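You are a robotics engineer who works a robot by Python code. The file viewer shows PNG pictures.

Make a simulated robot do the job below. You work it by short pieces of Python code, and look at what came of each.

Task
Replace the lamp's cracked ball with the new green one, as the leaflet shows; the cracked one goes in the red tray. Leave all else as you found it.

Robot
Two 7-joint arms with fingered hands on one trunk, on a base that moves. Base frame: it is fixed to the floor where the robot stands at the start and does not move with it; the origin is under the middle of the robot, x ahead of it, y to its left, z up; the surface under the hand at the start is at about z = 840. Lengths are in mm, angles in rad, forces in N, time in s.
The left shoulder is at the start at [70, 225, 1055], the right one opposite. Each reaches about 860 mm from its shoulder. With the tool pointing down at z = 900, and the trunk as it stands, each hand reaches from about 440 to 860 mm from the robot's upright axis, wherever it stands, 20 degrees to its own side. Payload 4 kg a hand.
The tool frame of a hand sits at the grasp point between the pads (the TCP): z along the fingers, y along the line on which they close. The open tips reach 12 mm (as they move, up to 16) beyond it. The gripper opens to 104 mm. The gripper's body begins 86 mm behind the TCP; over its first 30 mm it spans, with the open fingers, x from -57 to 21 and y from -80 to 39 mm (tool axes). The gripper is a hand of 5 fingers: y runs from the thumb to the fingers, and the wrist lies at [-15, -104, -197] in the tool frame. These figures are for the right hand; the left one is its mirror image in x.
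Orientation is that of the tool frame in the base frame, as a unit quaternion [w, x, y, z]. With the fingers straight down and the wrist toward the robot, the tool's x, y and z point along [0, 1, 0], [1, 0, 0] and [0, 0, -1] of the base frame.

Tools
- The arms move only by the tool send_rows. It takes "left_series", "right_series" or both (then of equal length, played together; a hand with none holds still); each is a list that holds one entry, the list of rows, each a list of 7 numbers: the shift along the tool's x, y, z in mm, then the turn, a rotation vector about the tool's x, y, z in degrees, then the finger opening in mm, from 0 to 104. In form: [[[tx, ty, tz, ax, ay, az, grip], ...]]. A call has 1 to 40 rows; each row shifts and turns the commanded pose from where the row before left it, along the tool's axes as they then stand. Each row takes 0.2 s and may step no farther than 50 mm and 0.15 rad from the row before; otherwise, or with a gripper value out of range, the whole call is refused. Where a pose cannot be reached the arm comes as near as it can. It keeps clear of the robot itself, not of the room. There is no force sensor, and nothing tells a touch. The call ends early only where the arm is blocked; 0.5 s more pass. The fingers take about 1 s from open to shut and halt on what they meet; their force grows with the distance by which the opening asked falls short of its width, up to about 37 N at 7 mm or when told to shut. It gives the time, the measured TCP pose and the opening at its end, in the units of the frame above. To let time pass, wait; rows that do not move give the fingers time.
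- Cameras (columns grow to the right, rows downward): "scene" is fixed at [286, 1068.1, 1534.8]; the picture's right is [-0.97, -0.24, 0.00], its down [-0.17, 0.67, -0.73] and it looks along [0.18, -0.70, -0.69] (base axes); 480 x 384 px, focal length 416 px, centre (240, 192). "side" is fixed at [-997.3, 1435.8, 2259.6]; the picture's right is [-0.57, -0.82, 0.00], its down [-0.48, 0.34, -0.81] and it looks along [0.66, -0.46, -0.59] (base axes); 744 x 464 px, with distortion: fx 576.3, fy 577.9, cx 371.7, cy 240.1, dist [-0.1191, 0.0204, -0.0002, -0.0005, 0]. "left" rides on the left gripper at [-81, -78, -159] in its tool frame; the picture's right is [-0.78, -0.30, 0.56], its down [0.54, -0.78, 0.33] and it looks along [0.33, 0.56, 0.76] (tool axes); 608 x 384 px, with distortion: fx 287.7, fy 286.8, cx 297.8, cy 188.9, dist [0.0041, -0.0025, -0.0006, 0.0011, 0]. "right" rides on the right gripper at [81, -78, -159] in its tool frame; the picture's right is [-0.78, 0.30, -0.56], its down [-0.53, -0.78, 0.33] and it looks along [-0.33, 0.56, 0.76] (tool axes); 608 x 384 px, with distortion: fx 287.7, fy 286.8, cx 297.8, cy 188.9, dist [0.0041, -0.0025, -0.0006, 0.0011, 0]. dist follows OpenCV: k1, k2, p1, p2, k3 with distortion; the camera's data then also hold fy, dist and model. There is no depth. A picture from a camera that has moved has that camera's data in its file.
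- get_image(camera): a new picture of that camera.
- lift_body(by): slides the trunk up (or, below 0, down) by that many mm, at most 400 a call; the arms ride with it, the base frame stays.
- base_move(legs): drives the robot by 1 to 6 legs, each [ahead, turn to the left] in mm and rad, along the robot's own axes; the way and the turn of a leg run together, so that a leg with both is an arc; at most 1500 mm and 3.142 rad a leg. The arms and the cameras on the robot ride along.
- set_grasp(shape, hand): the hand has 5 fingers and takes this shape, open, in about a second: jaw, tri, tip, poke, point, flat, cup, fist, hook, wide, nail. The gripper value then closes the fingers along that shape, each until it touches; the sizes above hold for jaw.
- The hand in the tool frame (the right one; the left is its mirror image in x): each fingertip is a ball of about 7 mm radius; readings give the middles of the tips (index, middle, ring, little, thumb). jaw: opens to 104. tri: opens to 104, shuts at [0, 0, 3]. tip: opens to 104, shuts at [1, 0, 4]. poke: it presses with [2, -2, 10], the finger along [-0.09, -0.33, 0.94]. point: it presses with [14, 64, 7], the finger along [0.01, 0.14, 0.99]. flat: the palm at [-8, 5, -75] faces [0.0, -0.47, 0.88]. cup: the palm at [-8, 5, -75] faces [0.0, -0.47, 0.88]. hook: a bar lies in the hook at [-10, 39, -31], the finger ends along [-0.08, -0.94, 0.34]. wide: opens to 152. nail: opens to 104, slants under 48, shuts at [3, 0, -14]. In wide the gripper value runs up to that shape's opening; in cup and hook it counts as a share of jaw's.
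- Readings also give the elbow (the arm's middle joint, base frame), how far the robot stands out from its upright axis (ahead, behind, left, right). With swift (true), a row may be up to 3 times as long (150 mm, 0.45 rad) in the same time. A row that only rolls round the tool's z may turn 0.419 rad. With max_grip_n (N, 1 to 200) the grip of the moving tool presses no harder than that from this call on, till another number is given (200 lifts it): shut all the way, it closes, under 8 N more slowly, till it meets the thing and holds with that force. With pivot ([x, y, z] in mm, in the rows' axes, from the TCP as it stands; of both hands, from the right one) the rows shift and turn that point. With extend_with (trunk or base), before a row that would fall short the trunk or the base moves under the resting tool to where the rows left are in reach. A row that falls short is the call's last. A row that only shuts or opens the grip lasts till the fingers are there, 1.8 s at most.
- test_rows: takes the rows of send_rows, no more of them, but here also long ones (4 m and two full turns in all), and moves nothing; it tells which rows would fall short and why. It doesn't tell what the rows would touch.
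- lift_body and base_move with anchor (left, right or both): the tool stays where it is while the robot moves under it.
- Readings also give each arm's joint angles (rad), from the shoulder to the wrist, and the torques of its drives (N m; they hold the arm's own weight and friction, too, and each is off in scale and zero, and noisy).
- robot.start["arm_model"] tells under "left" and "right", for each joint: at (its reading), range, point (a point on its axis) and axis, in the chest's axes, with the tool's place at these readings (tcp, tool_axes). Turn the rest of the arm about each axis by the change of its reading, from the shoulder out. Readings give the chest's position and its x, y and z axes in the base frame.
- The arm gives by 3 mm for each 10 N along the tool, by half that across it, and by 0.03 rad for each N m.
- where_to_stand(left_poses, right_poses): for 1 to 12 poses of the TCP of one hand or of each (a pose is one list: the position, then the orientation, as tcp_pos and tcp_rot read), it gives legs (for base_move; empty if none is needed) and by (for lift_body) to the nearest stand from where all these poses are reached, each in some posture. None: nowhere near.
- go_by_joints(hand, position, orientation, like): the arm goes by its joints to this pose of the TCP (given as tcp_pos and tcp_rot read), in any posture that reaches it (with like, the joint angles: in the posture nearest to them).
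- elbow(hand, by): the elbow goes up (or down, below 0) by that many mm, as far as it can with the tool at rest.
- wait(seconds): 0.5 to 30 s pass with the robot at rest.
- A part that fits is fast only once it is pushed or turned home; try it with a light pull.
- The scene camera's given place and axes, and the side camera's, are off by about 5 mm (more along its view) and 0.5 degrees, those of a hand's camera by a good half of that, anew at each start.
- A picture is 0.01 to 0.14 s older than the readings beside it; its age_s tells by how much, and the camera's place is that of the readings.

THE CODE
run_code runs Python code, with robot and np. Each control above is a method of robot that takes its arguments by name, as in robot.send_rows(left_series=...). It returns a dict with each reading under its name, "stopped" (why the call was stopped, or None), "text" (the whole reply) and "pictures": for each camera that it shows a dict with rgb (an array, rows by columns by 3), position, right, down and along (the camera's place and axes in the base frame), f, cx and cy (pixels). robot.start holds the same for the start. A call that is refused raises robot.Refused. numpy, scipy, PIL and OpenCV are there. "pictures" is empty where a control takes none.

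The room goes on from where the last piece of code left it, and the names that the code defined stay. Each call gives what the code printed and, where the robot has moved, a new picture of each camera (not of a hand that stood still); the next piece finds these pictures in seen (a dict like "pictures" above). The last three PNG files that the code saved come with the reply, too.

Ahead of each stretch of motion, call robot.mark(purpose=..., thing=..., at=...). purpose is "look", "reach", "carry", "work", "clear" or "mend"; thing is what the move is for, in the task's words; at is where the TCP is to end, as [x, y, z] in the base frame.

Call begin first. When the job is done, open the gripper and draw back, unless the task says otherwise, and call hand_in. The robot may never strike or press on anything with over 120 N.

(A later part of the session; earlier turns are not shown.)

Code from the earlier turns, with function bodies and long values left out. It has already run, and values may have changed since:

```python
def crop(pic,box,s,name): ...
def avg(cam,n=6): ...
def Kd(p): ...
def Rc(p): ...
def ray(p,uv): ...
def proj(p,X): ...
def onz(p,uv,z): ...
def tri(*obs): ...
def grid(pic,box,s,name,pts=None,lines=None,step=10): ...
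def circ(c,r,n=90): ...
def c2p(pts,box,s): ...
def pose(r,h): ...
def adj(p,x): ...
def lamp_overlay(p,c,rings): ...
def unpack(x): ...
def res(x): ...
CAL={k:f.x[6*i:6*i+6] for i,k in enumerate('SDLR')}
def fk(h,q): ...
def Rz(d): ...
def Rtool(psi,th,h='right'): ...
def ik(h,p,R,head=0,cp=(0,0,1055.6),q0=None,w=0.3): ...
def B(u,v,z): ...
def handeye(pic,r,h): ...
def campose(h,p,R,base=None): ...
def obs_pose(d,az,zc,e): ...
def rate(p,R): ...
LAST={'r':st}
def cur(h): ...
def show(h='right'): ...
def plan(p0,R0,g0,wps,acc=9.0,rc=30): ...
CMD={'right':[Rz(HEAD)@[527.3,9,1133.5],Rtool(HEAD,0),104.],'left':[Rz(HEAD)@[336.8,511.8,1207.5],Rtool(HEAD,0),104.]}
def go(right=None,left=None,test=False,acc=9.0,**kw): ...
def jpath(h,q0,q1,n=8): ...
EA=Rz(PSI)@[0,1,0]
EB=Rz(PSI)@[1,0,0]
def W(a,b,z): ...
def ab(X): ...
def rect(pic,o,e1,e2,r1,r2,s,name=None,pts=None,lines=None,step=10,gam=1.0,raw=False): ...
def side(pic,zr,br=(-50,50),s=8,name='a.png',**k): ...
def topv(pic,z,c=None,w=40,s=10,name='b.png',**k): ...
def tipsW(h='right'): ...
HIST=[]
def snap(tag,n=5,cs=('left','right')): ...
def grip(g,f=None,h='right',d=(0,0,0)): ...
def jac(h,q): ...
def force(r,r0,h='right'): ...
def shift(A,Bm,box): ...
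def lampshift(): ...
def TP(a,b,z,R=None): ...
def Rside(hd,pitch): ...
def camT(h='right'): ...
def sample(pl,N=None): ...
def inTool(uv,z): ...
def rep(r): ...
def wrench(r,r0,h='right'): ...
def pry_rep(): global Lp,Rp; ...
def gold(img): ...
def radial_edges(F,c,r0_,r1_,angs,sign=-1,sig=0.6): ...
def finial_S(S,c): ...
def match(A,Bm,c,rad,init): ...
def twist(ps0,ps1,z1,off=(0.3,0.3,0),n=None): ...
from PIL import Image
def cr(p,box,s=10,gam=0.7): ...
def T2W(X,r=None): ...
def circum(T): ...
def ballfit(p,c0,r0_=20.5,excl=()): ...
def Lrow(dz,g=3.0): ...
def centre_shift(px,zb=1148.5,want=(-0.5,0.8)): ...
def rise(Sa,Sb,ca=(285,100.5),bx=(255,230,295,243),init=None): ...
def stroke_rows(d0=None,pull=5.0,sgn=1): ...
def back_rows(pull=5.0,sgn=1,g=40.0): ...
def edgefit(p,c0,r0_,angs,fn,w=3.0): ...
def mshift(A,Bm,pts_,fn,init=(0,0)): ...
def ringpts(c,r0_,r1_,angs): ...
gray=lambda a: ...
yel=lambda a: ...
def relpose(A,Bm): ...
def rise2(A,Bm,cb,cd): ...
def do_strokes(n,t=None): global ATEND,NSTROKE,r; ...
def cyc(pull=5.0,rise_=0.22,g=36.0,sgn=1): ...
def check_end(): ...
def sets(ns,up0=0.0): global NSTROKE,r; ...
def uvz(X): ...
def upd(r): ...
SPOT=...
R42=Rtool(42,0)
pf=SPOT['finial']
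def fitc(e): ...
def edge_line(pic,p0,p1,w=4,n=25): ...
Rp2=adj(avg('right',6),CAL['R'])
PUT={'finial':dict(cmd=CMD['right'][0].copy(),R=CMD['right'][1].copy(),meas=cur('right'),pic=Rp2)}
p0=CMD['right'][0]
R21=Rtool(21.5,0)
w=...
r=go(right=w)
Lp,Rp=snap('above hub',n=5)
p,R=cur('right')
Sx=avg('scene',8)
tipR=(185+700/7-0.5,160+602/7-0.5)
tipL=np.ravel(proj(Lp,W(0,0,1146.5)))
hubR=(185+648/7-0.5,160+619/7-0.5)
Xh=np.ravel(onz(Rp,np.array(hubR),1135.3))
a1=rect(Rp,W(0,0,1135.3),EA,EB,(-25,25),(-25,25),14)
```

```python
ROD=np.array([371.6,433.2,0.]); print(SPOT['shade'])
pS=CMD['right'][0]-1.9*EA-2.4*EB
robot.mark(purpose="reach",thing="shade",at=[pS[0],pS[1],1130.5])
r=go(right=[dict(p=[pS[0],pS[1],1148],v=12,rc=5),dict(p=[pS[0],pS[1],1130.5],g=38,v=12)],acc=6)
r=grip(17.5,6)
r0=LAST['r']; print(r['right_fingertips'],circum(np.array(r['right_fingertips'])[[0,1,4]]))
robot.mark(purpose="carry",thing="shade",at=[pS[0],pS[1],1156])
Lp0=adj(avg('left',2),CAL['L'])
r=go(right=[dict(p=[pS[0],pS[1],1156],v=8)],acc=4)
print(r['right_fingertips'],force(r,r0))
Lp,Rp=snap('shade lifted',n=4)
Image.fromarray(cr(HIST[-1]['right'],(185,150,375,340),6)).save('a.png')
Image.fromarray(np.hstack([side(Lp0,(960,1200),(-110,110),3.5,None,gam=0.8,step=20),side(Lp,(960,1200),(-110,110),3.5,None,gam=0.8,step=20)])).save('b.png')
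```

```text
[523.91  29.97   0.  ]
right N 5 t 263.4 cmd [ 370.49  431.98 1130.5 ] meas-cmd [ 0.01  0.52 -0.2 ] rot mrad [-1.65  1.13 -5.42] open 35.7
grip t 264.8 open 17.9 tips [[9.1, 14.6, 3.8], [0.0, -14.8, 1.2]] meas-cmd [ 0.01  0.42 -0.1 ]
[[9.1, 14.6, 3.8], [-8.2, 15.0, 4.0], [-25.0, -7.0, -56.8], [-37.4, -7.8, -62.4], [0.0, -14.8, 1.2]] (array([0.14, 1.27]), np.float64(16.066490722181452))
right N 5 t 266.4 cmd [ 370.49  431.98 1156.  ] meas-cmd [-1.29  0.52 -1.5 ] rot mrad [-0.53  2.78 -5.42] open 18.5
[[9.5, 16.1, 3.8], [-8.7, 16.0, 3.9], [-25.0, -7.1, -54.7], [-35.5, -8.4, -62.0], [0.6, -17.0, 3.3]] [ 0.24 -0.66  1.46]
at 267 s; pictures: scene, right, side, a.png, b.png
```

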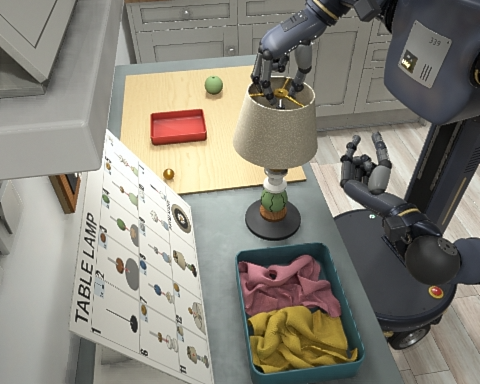

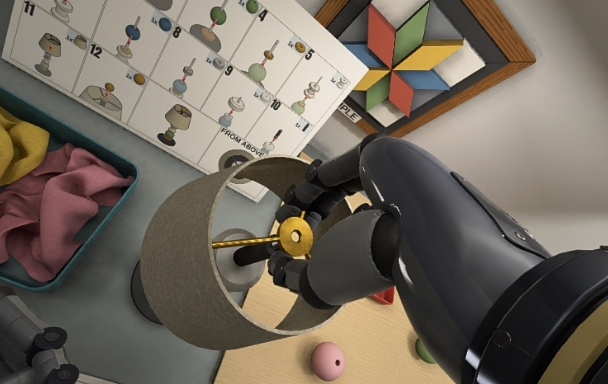

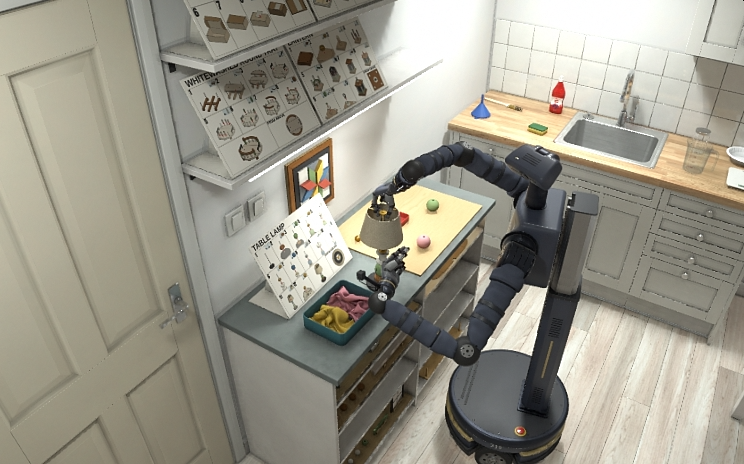

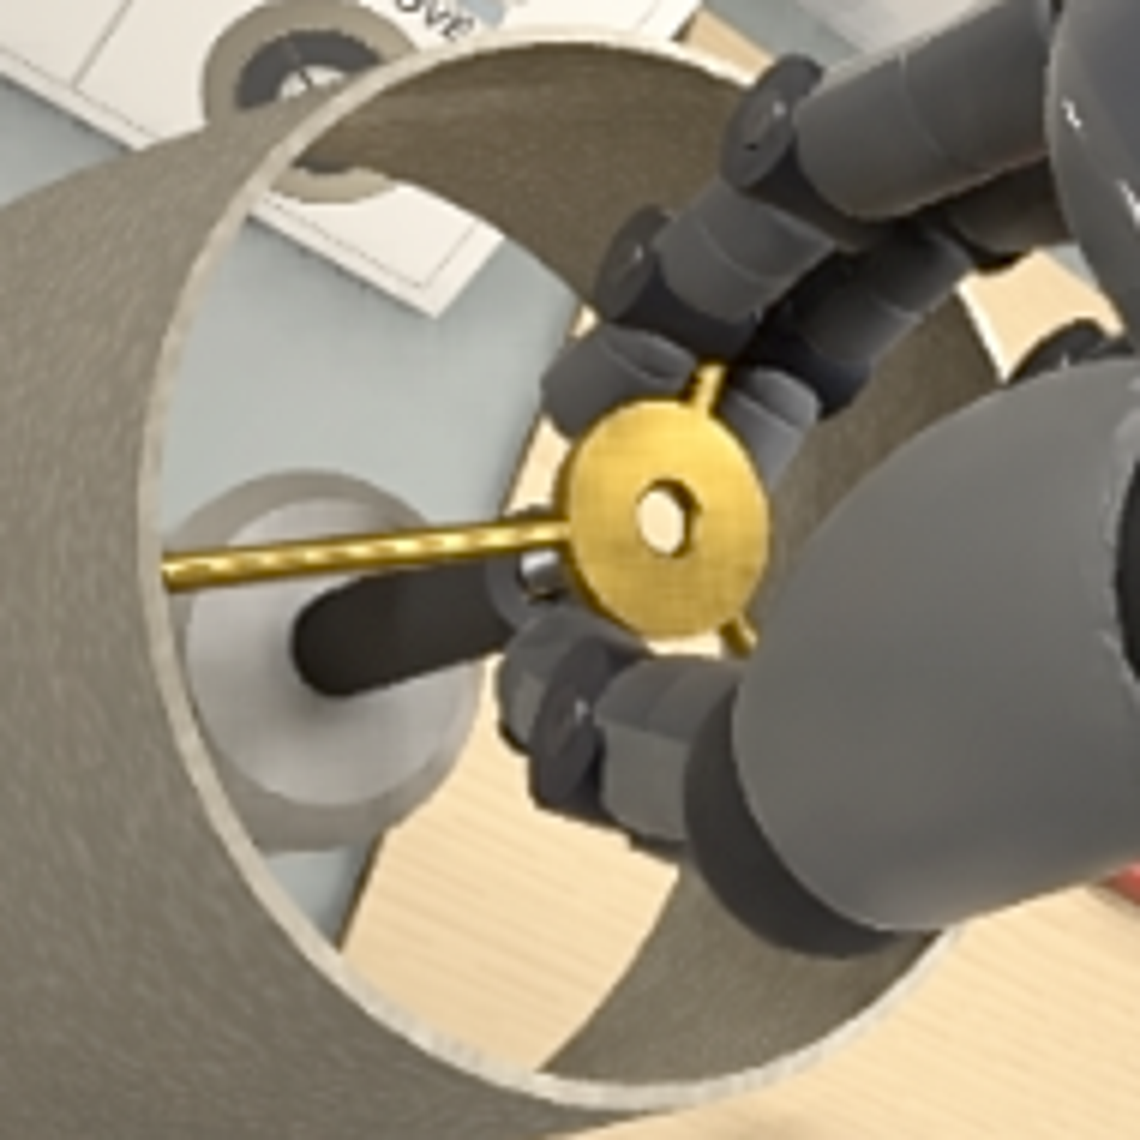

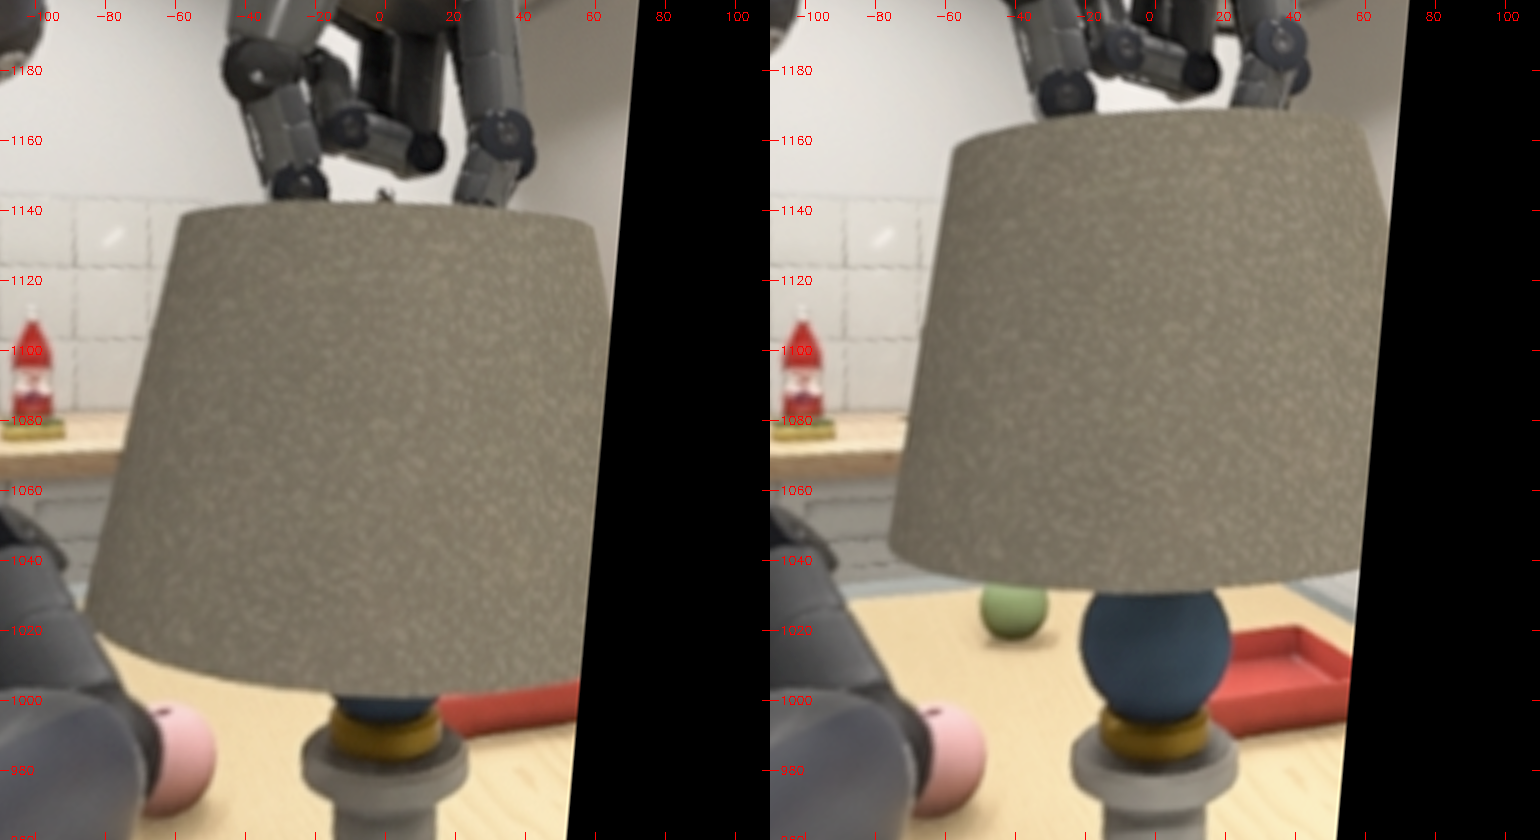

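```python
ps=SPOT['shade']; c=CMD['right'][0]
w=[dict(p=[c[0],c[1],1285],v=32,rc=22),dict(p=[c[0]+45,c[1]-120,1275],v=34,rc=55),dict(p=ps+[0,0,1050],v=38,rc=60),dict(p=ps+[0,0,966],v=25,rc=0),dict(p=ps+[0,0,951],v=7)]
pl={'right':plan(*CMD['right'],w,acc=6)}; t_=robot.test_rows(right_series=[sample(pl['right'])]); print(pl['right']['N'],t_['text'])
if 'every row is in reach' in t_['text']:
    robot.mark(purpose="carry",thing="shade",at=(ps+[0,0,951]).tolist())
    r=go(right=w,acc=6); print(r['right_fingertips'])
    Lp,Rp=snap('shade down',n=4); Sx=avg('scene',6)
    Image.fromarray(cr(HIST[-1]['right'],(120,130,400,380),4)).save('a.png')
    Image.fromarray(cr(Sx,(190,20,320,160),8,1.0)).save('b.png')
    side(Lp,(830,1170),(-80,60),4,'c.png',gam=0.8,step=10)
```

```text
30 right hand would fall short: row 6, 7 (row 6: the arm would meet the robot's body; short by 21.0 mm and 0.0 rad; another posture of the arm reaches the last pose; with extend_with the robot looks for a place from which the rows are in reach)
right fingertips at the last pose, as now bent (base frame): [[534.0, 44.0, 945.0], [540.0, 28.0, 944.0], [525.0, 4.0, 1003.0], [528.0, -6.0, 1010.0], [506.0, 24.0, 946.0]]
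at 267 s; pictures: scene, side
```

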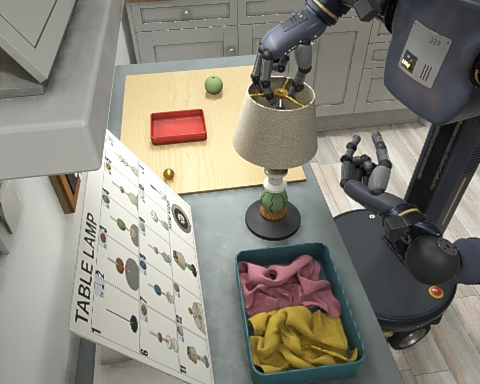

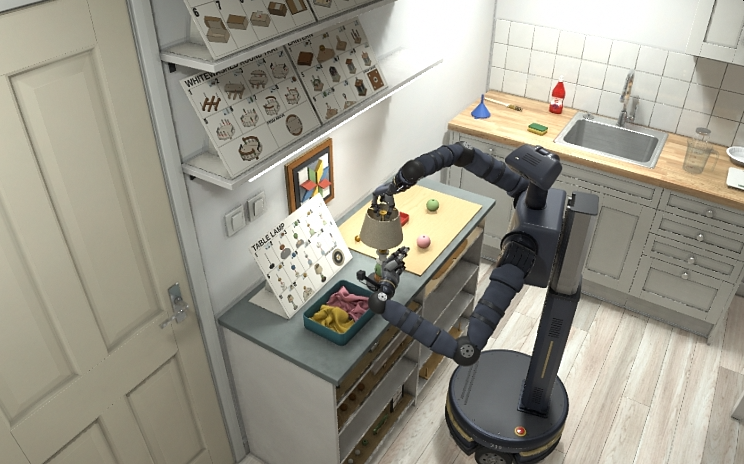

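```python
def tgo(right=None,left=None,acc=9.0,purpose=None,thing=None,**kw):
    pl={h:plan(*CMD[h],w,acc=acc) for h,w in(('right',right),('left',left)) if w}
    N=max(p['N'] for p in pl.values()); t_=robot.test_rows(**{h+'_series':[sample(p,N)[:40]] for h,p in pl.items()})
    if 'every row is in reach' not in t_['text'] or N>40: raise RuntimeError('N %d '%N+t_['text'])
    if purpose: robot.mark(purpose=purpose,thing=thing,at=[float(x) for x in pl['right' if right else 'left']['P'][-1]])
    r=go(right=right,left=left,acc=acc,**kw)
    if r.get('stopped') or LAST['short']: raise RuntimeError('fell short')
    return r
R50=Rtool(52,0)
w=[dict(p=[c[0],c[1],1283],R=R50,v=34,rc=22),dict(p=[c[0]+45,c[1]-120,1272],v=36,rc=55),dict(p=ps+[0,0,1050],R=R42,v=40,rc=60),dict(p=ps+[0,0,963],v=28,rc=0),dict(p=ps+[0,0,951],v=7)]
r=tgo(right=w,acc=6,purpose="carry",thing="shade"); print(r['right_fingertips'])
Lp,Rp=snap('shade down',n=4); Sx=avg('scene',6)
Image.fromarray(cr(HIST[-1]['right'],(120,130,400,380),4)).save('a.png')
Image.fromarray(cr(Sx,(190,20,320,160),8,1.0)).save('b.png')
_=side(Lp,(830,1170),(-80,60),4,'c.png',gam=0.8,step=10)
```

```text
right N 30 t 273.1 cmd [523.91  29.97 951.  ] meas-cmd [-2.01  0.83 -2.5 ] rot mrad [ 4.47  0.2  -5.4 ] open 18.5
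[[8.0, 14.6, 3.1], [-8.7, 16.0, 3.9], [-25.0, -7.1, -54.7], [-35.5, -8.4, -62.0], [0.6, -17.0, 3.3]]
at 273 s; pictures: scene, right, side, a.png, b.png, c.png
```

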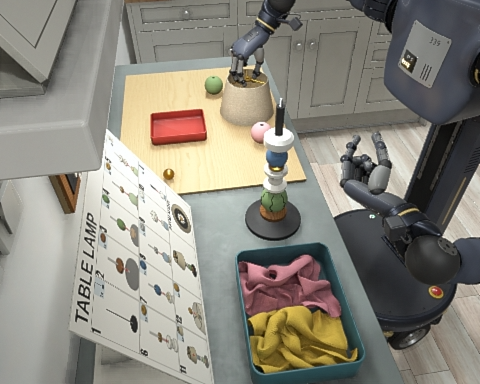

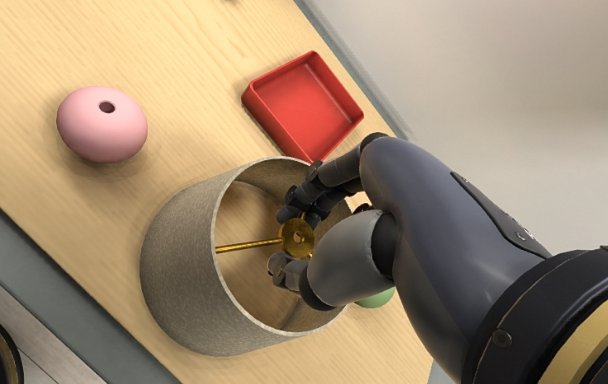

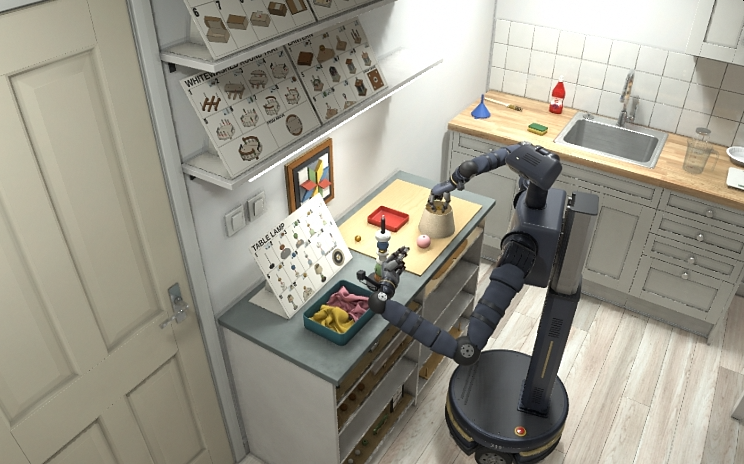

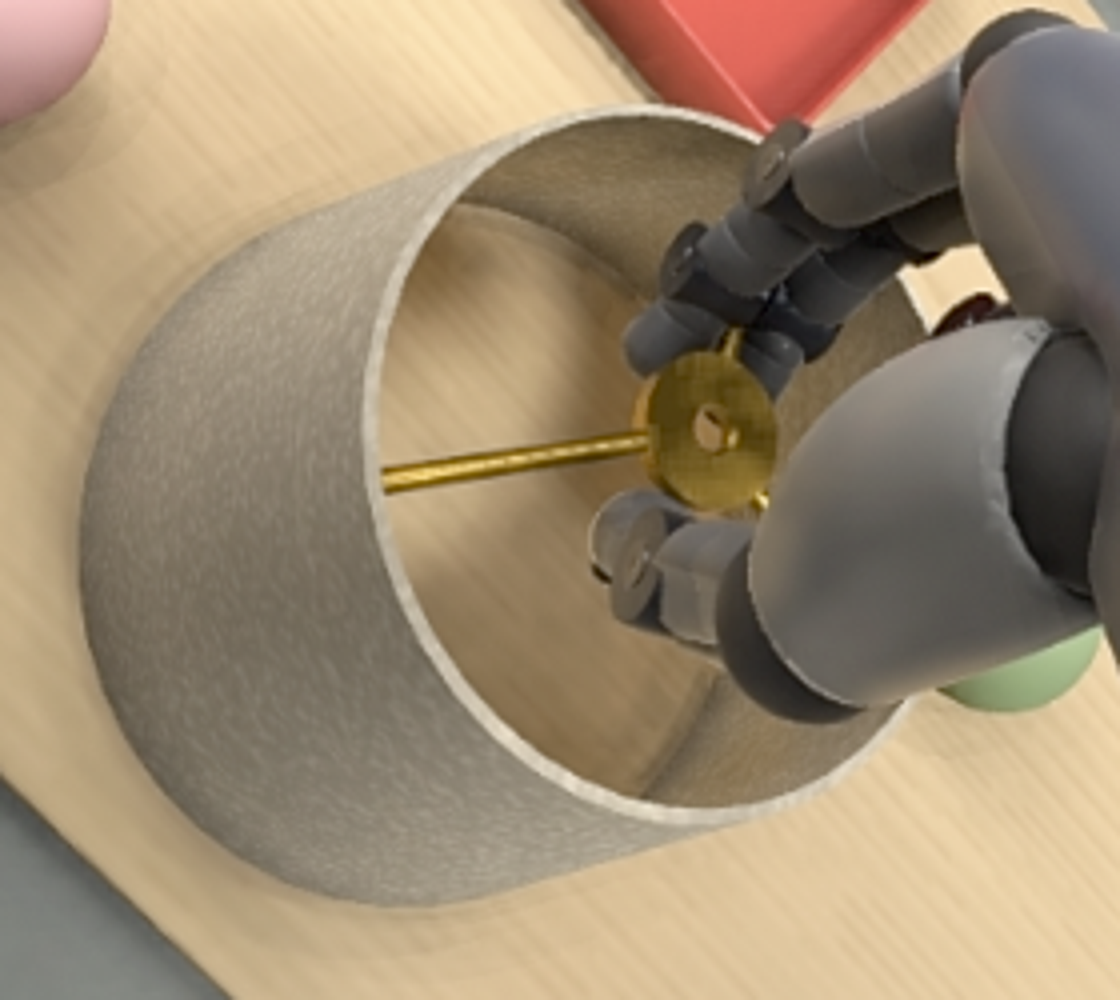

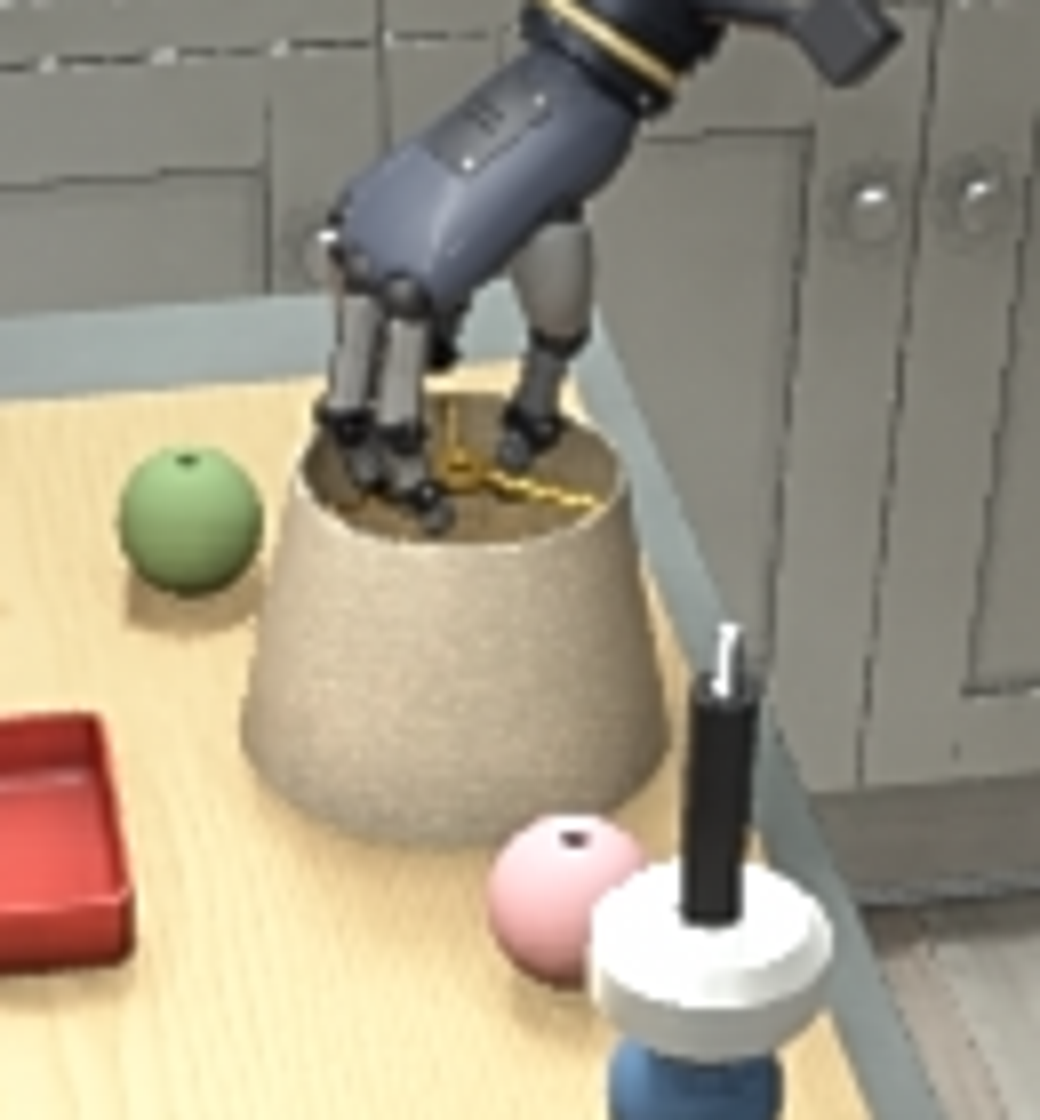

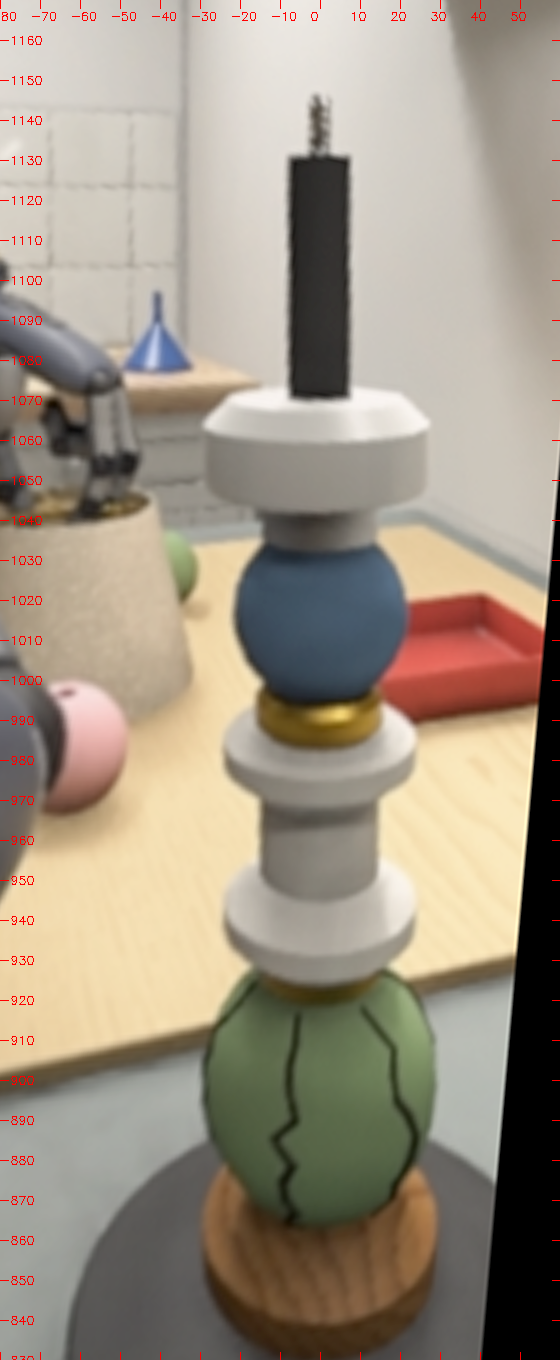

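```python
L_stack=Lp
def release(g,dz=0.0,thing=None,n=2):
    robot.mark(purpose="clear",thing=thing,at=[float(x) for x in CMD['right'][0]+[0,0,dz]])
    t=CMD['right'][1].T@np.array([0,0,dz/n if dz else 0.02])
    r=upd(robot.send_rows(right_series=[[[float(t[0]),float(t[1]),float(t[2]),0,0,0,float(g)]]*n]))
    CMD['right'][0]=CMD['right'][0]+[0,0,dz if dz else 0.02*n]; CMD['right'][2]=float(g); return r
r=release(38,-1.0,'shade')
PUT['shade']=dict(cmd=CMD['right'][0].copy(),R=CMD['right'][1].copy(),meas=cur('right'),pic=adj(avg('right',2),CAL['R']))
c=CMD['right'][0]
w=[dict(p=c+[0,0,120],v=30,rc=60),dict(p=W(-70,-70,1195),rc=50),dict(p=W(0.5,-0.5,1190),g=36,rc=25),dict(p=W(0.5,-0.5,1108),v=24)]
r=tgo(right=w,purpose="reach",thing="sleeve")
Lp,Rp=snap('at sleeve',n=4)
def tipsw(): 
    p,R=cur('right'); return [p+R@np.array(t_) for t_ in np.array(LAST['r']['right_fingertips'])[[0,1,4]]]
Image.fromarray(cr(HIST[-1]['right'],(215,170,365,320),7)).save('a.png')
_=side(Lp,(1060,1160),(-50,50),9,'b.png',gam=0.7,pts=tipsw())
Image.fromarray(cr(PUT['shade']['pic'],(120,130,400,380),3)).save('c.png')
```

```text
right N 23 t 279.3 cmd [ 370.89  433.24 1108.  ] meas-cmd [ 0.91  0.26 -0.6 ] rot mrad [ 0.    0.   -7.22] open 35.7
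at 279 s; pictures: scene, right, side, a.png, b.png, c.png
```

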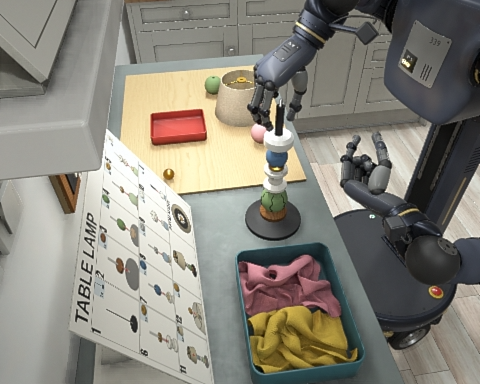

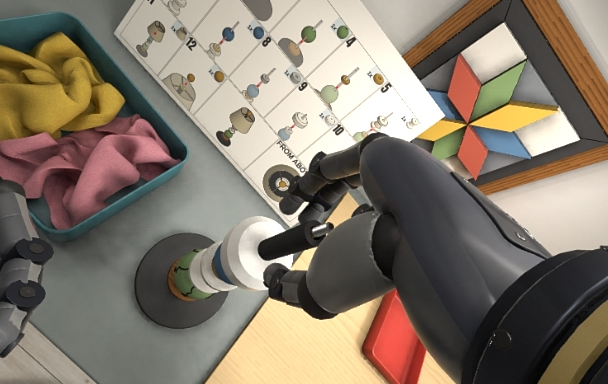

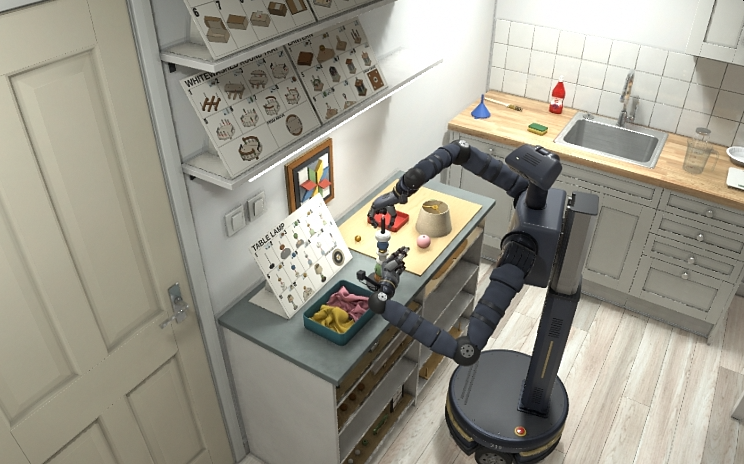

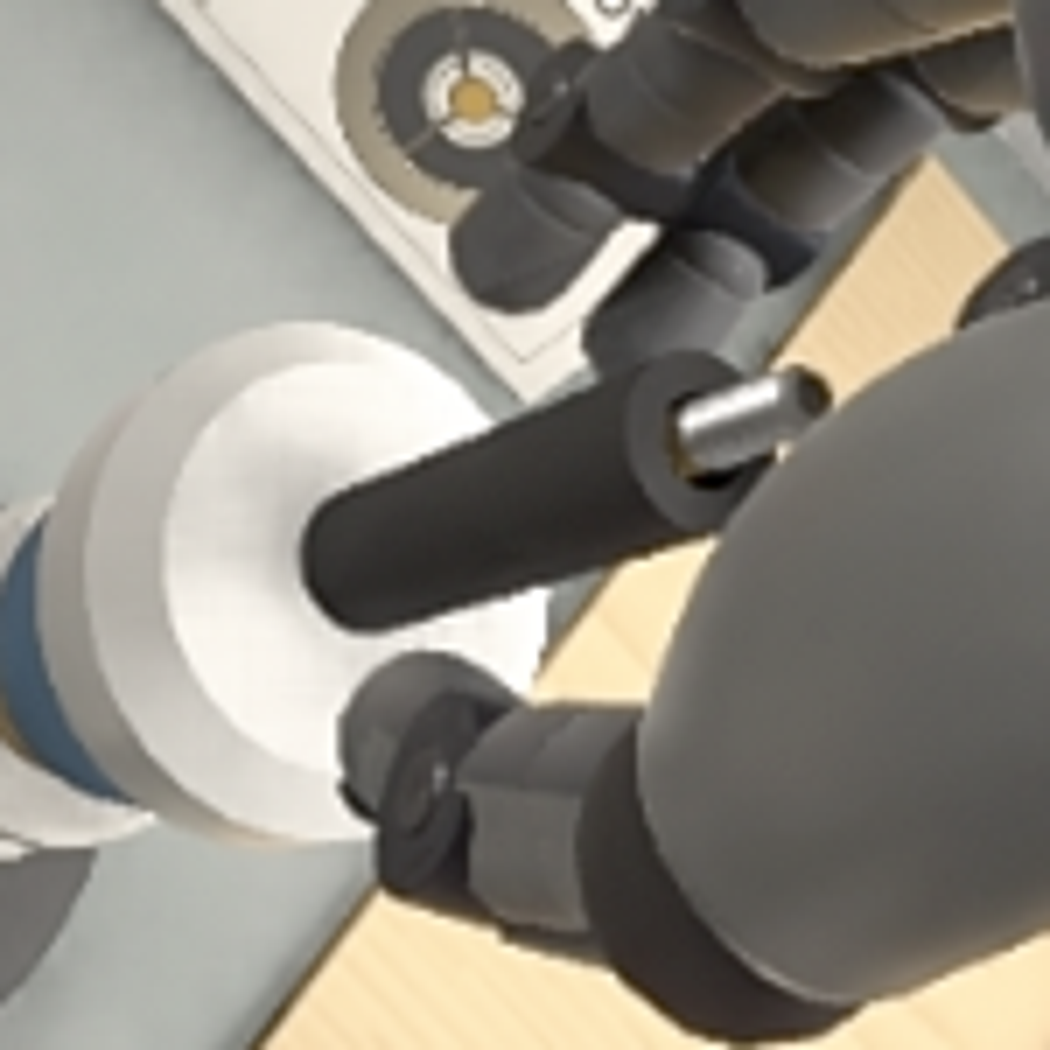

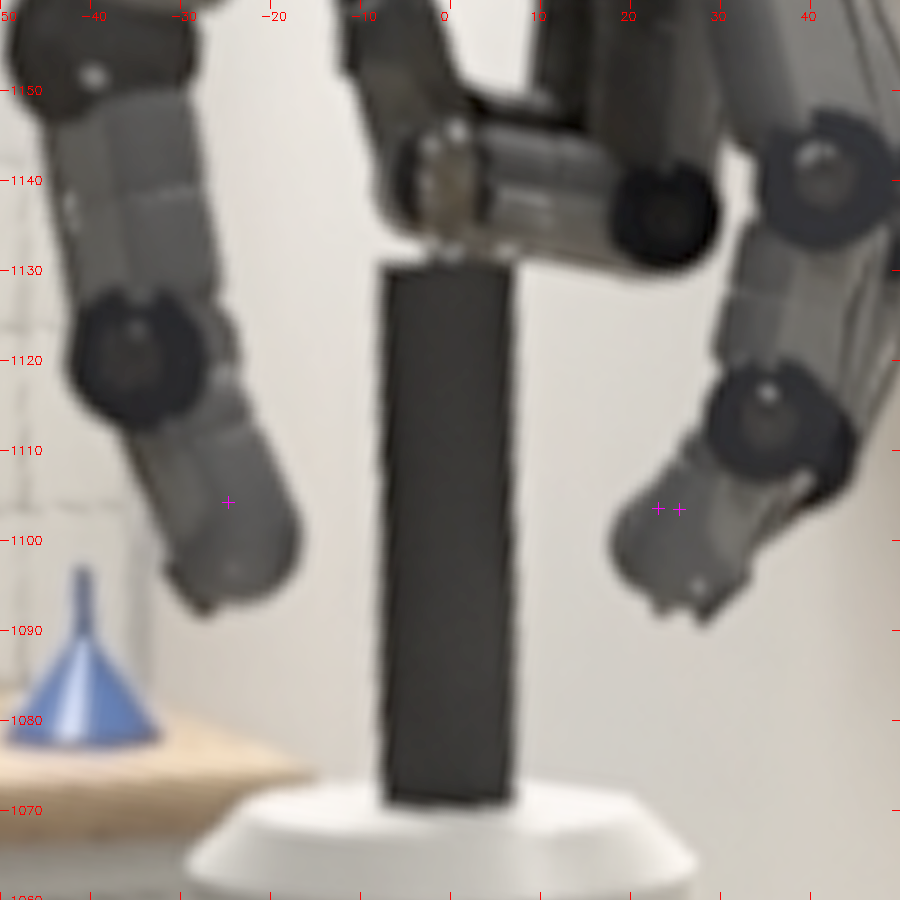

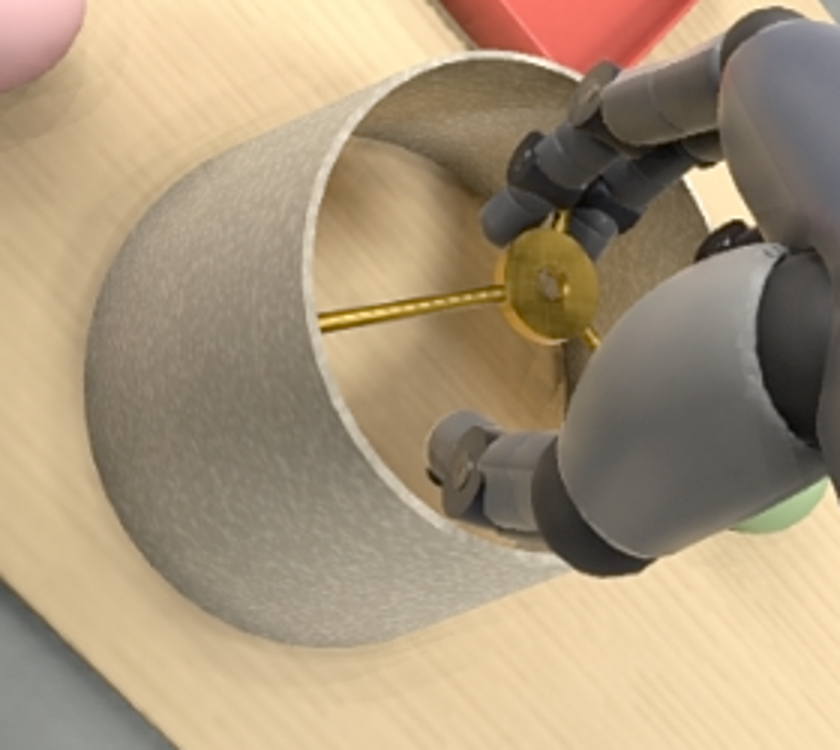

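```python
Sy=avg('scene',8)
Image.fromarray(np.vstack([cr(Sx,(180,55,300,150),10,1.0)[:720],cr(Sy,(180,55,300,150),10,1.0)[:720]])).save('a.png')
print('green',shift(Sx,Sy,(203,74,218,96)),'pink',shift(Sx,Sy,(248,126,260,144)),'tray',shift(Sx,Sy,(148,108,210,146)))
Image.fromarray(cr(Lp,(180,60,330,220),7,0.8)).save('b.png')
```

```text
green [-0.02 -0.08  1.  ] pink [ 0.12 -0.12  0.99] tray [0.01 0.01 1.  ]
at 279 s; pictures: a.png, b.png
```

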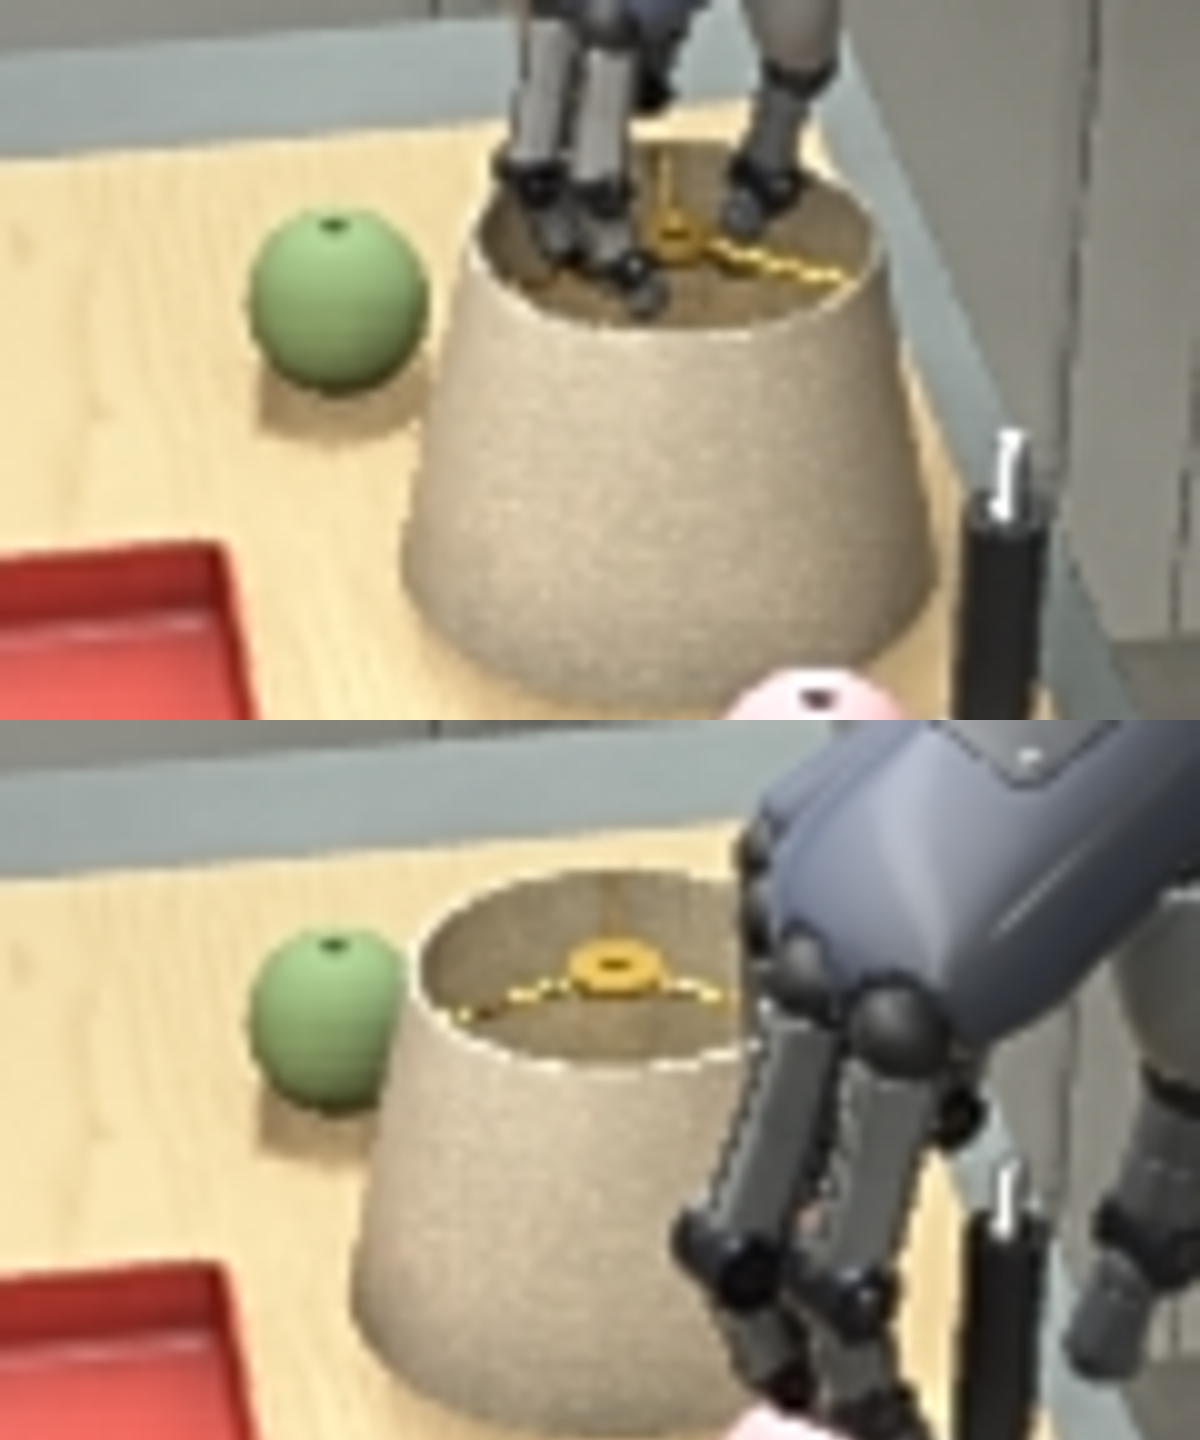

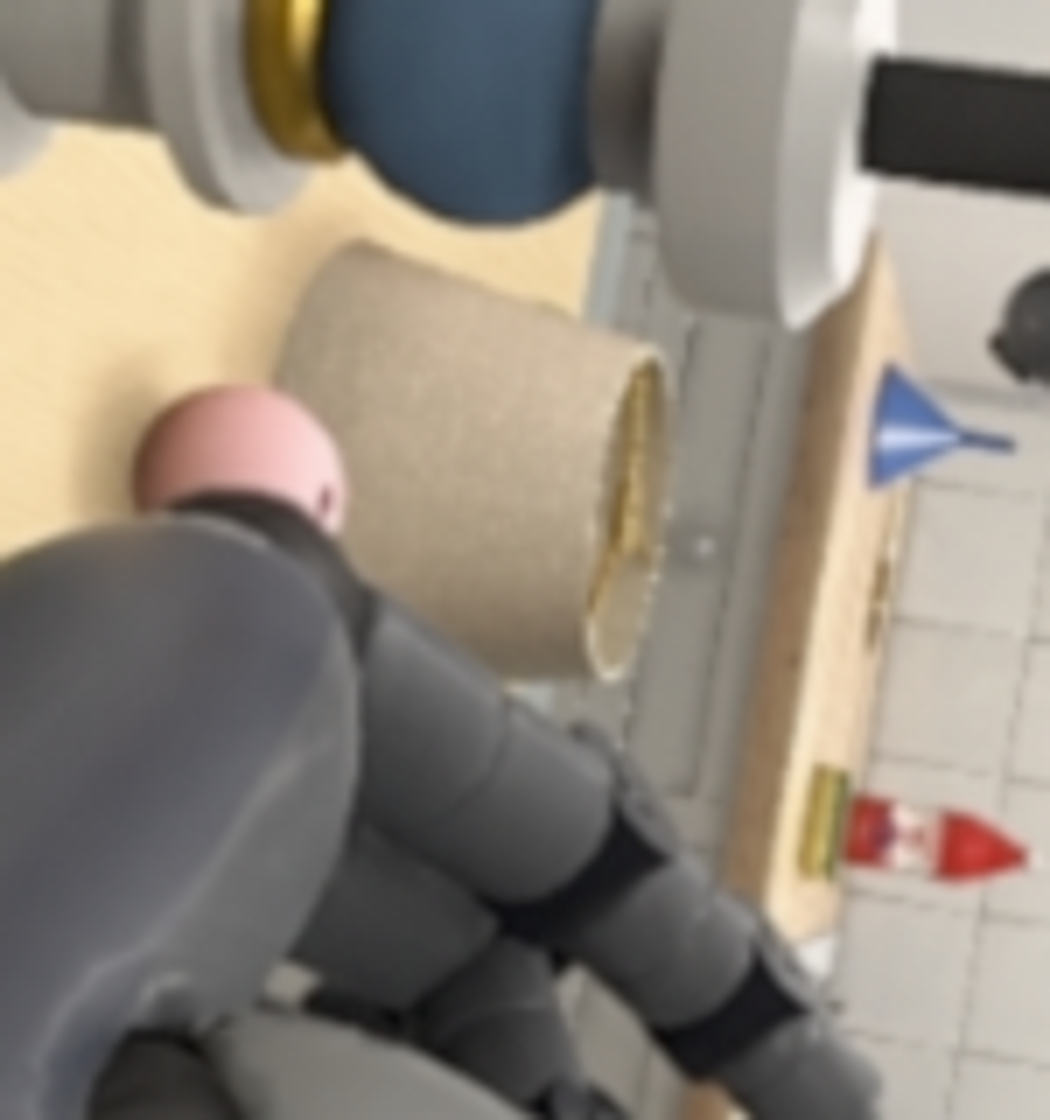

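```python
p,R=cur('right')
for uv,z in (((315.6,232.4),1131),((215+803/7-.5,170+398/7-.5),1146.5),((215+365/7-.5,170+560/7-.5),1071.5)):
    X=np.ravel(onz(Rp,np.array(uv),z)); print(ab(X),'tool',R.T@(X-p),'CT',inTool(uv,p[2]-z-1.7))
d=-1.0*EA-2.0*EB
robot.mark(purpose="reach",thing="sleeve",at=(CMD['right'][0]+d).tolist())
def close(d=(0,0,0),f=6,g1=None):
    d=np.array(d,float); t=CMD['right'][1].T@d; rows=[]
    if np.linalg.norm(d)>0.3: rows.append([float(t[0]),float(t[1]),float(t[2]),0,0,0,float(CMD['right'][2] if g1 is None else g1)]); CMD['right'][0]=CMD['right'][0]+d
    rows.append([0,0,0,0,0,0,0.0]); r=upd(robot.send_rows(right_series=[rows],max_grip_n=f)); CMD['right'][2]=0.0
    print('closed t',r['time'],'open',r['right_opening'],np.array(r['right_fingertips'])[[0,1,4]].tolist(),'tcp',ab(r['right_tcp_pos'])); return r
```

```text
[  -3.33    0.33 1131.  ] tool [ -3.42   0.01 -23.6 ] CT [ -1.91   0.33 -25.3 ]
[  -1.35   -0.67 1146.5 ] tool [ -1.45  -1.   -39.1 ] CT [  0.1   -0.73 -40.8 ]
[  -2.06   -0.72 1071.5 ] tool [-2.16 -1.05 35.9 ] CT [-0.81 -0.6  34.2 ]
at 279 s; pictures: none, as the robot has not moved
```

```python
r=close(-1.8*EA-2.0*EB,5,g1=24)
c=CMD['right'][0].copy()
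Lp0=adj(avg('left',2),CAL['L'])
r=tgo(right=[dict(p=[c[0],c[1],1200],v=20)],acc=6,purpose="carry",thing="sleeve")
Lp,Rp=snap('sleeve up',n=4)
Image.fromarray(cr(HIST[-1]['right'],(215,170,365,320),7)).save('a.png')
Image.fromarray(np.hstack([side(Lp0,(1055,1165),(-40,40),8,None,gam=0.7),side(Lp,(1130,1240),(-40,40),8,None,gam=0.7,pts=tipsw())])).save('b.png')
print(r['right_fingertips'],ab(r['right_tcp_pos']))
```

```text
closed t 281.2 open 9.0 [[8.9, 10.9, 5.0], [-9.0, 9.2, 3.2], [-0.2, -13.8, 3.2]] tcp [  -2.31   -2.22 1105.4 ]
right N 8 t 283.3 cmd [ 370.61  430.56 1200.  ] meas-cmd [ 2.09  0.24 -1.5 ] rot mrad [ 1.83 -0.81 -7.22] open 8.6
[[10.2, 10.1, 4.0], [-8.3, 7.2, 4.1], [-25.4, -5.1, -64.4], [-37.2, -7.2, -68.5], [0.3, -14.3, 2.6]] [  -2.52   -0.79 1198.5 ]
at 283 s; pictures: scene, right, side, a.png, b.png
```

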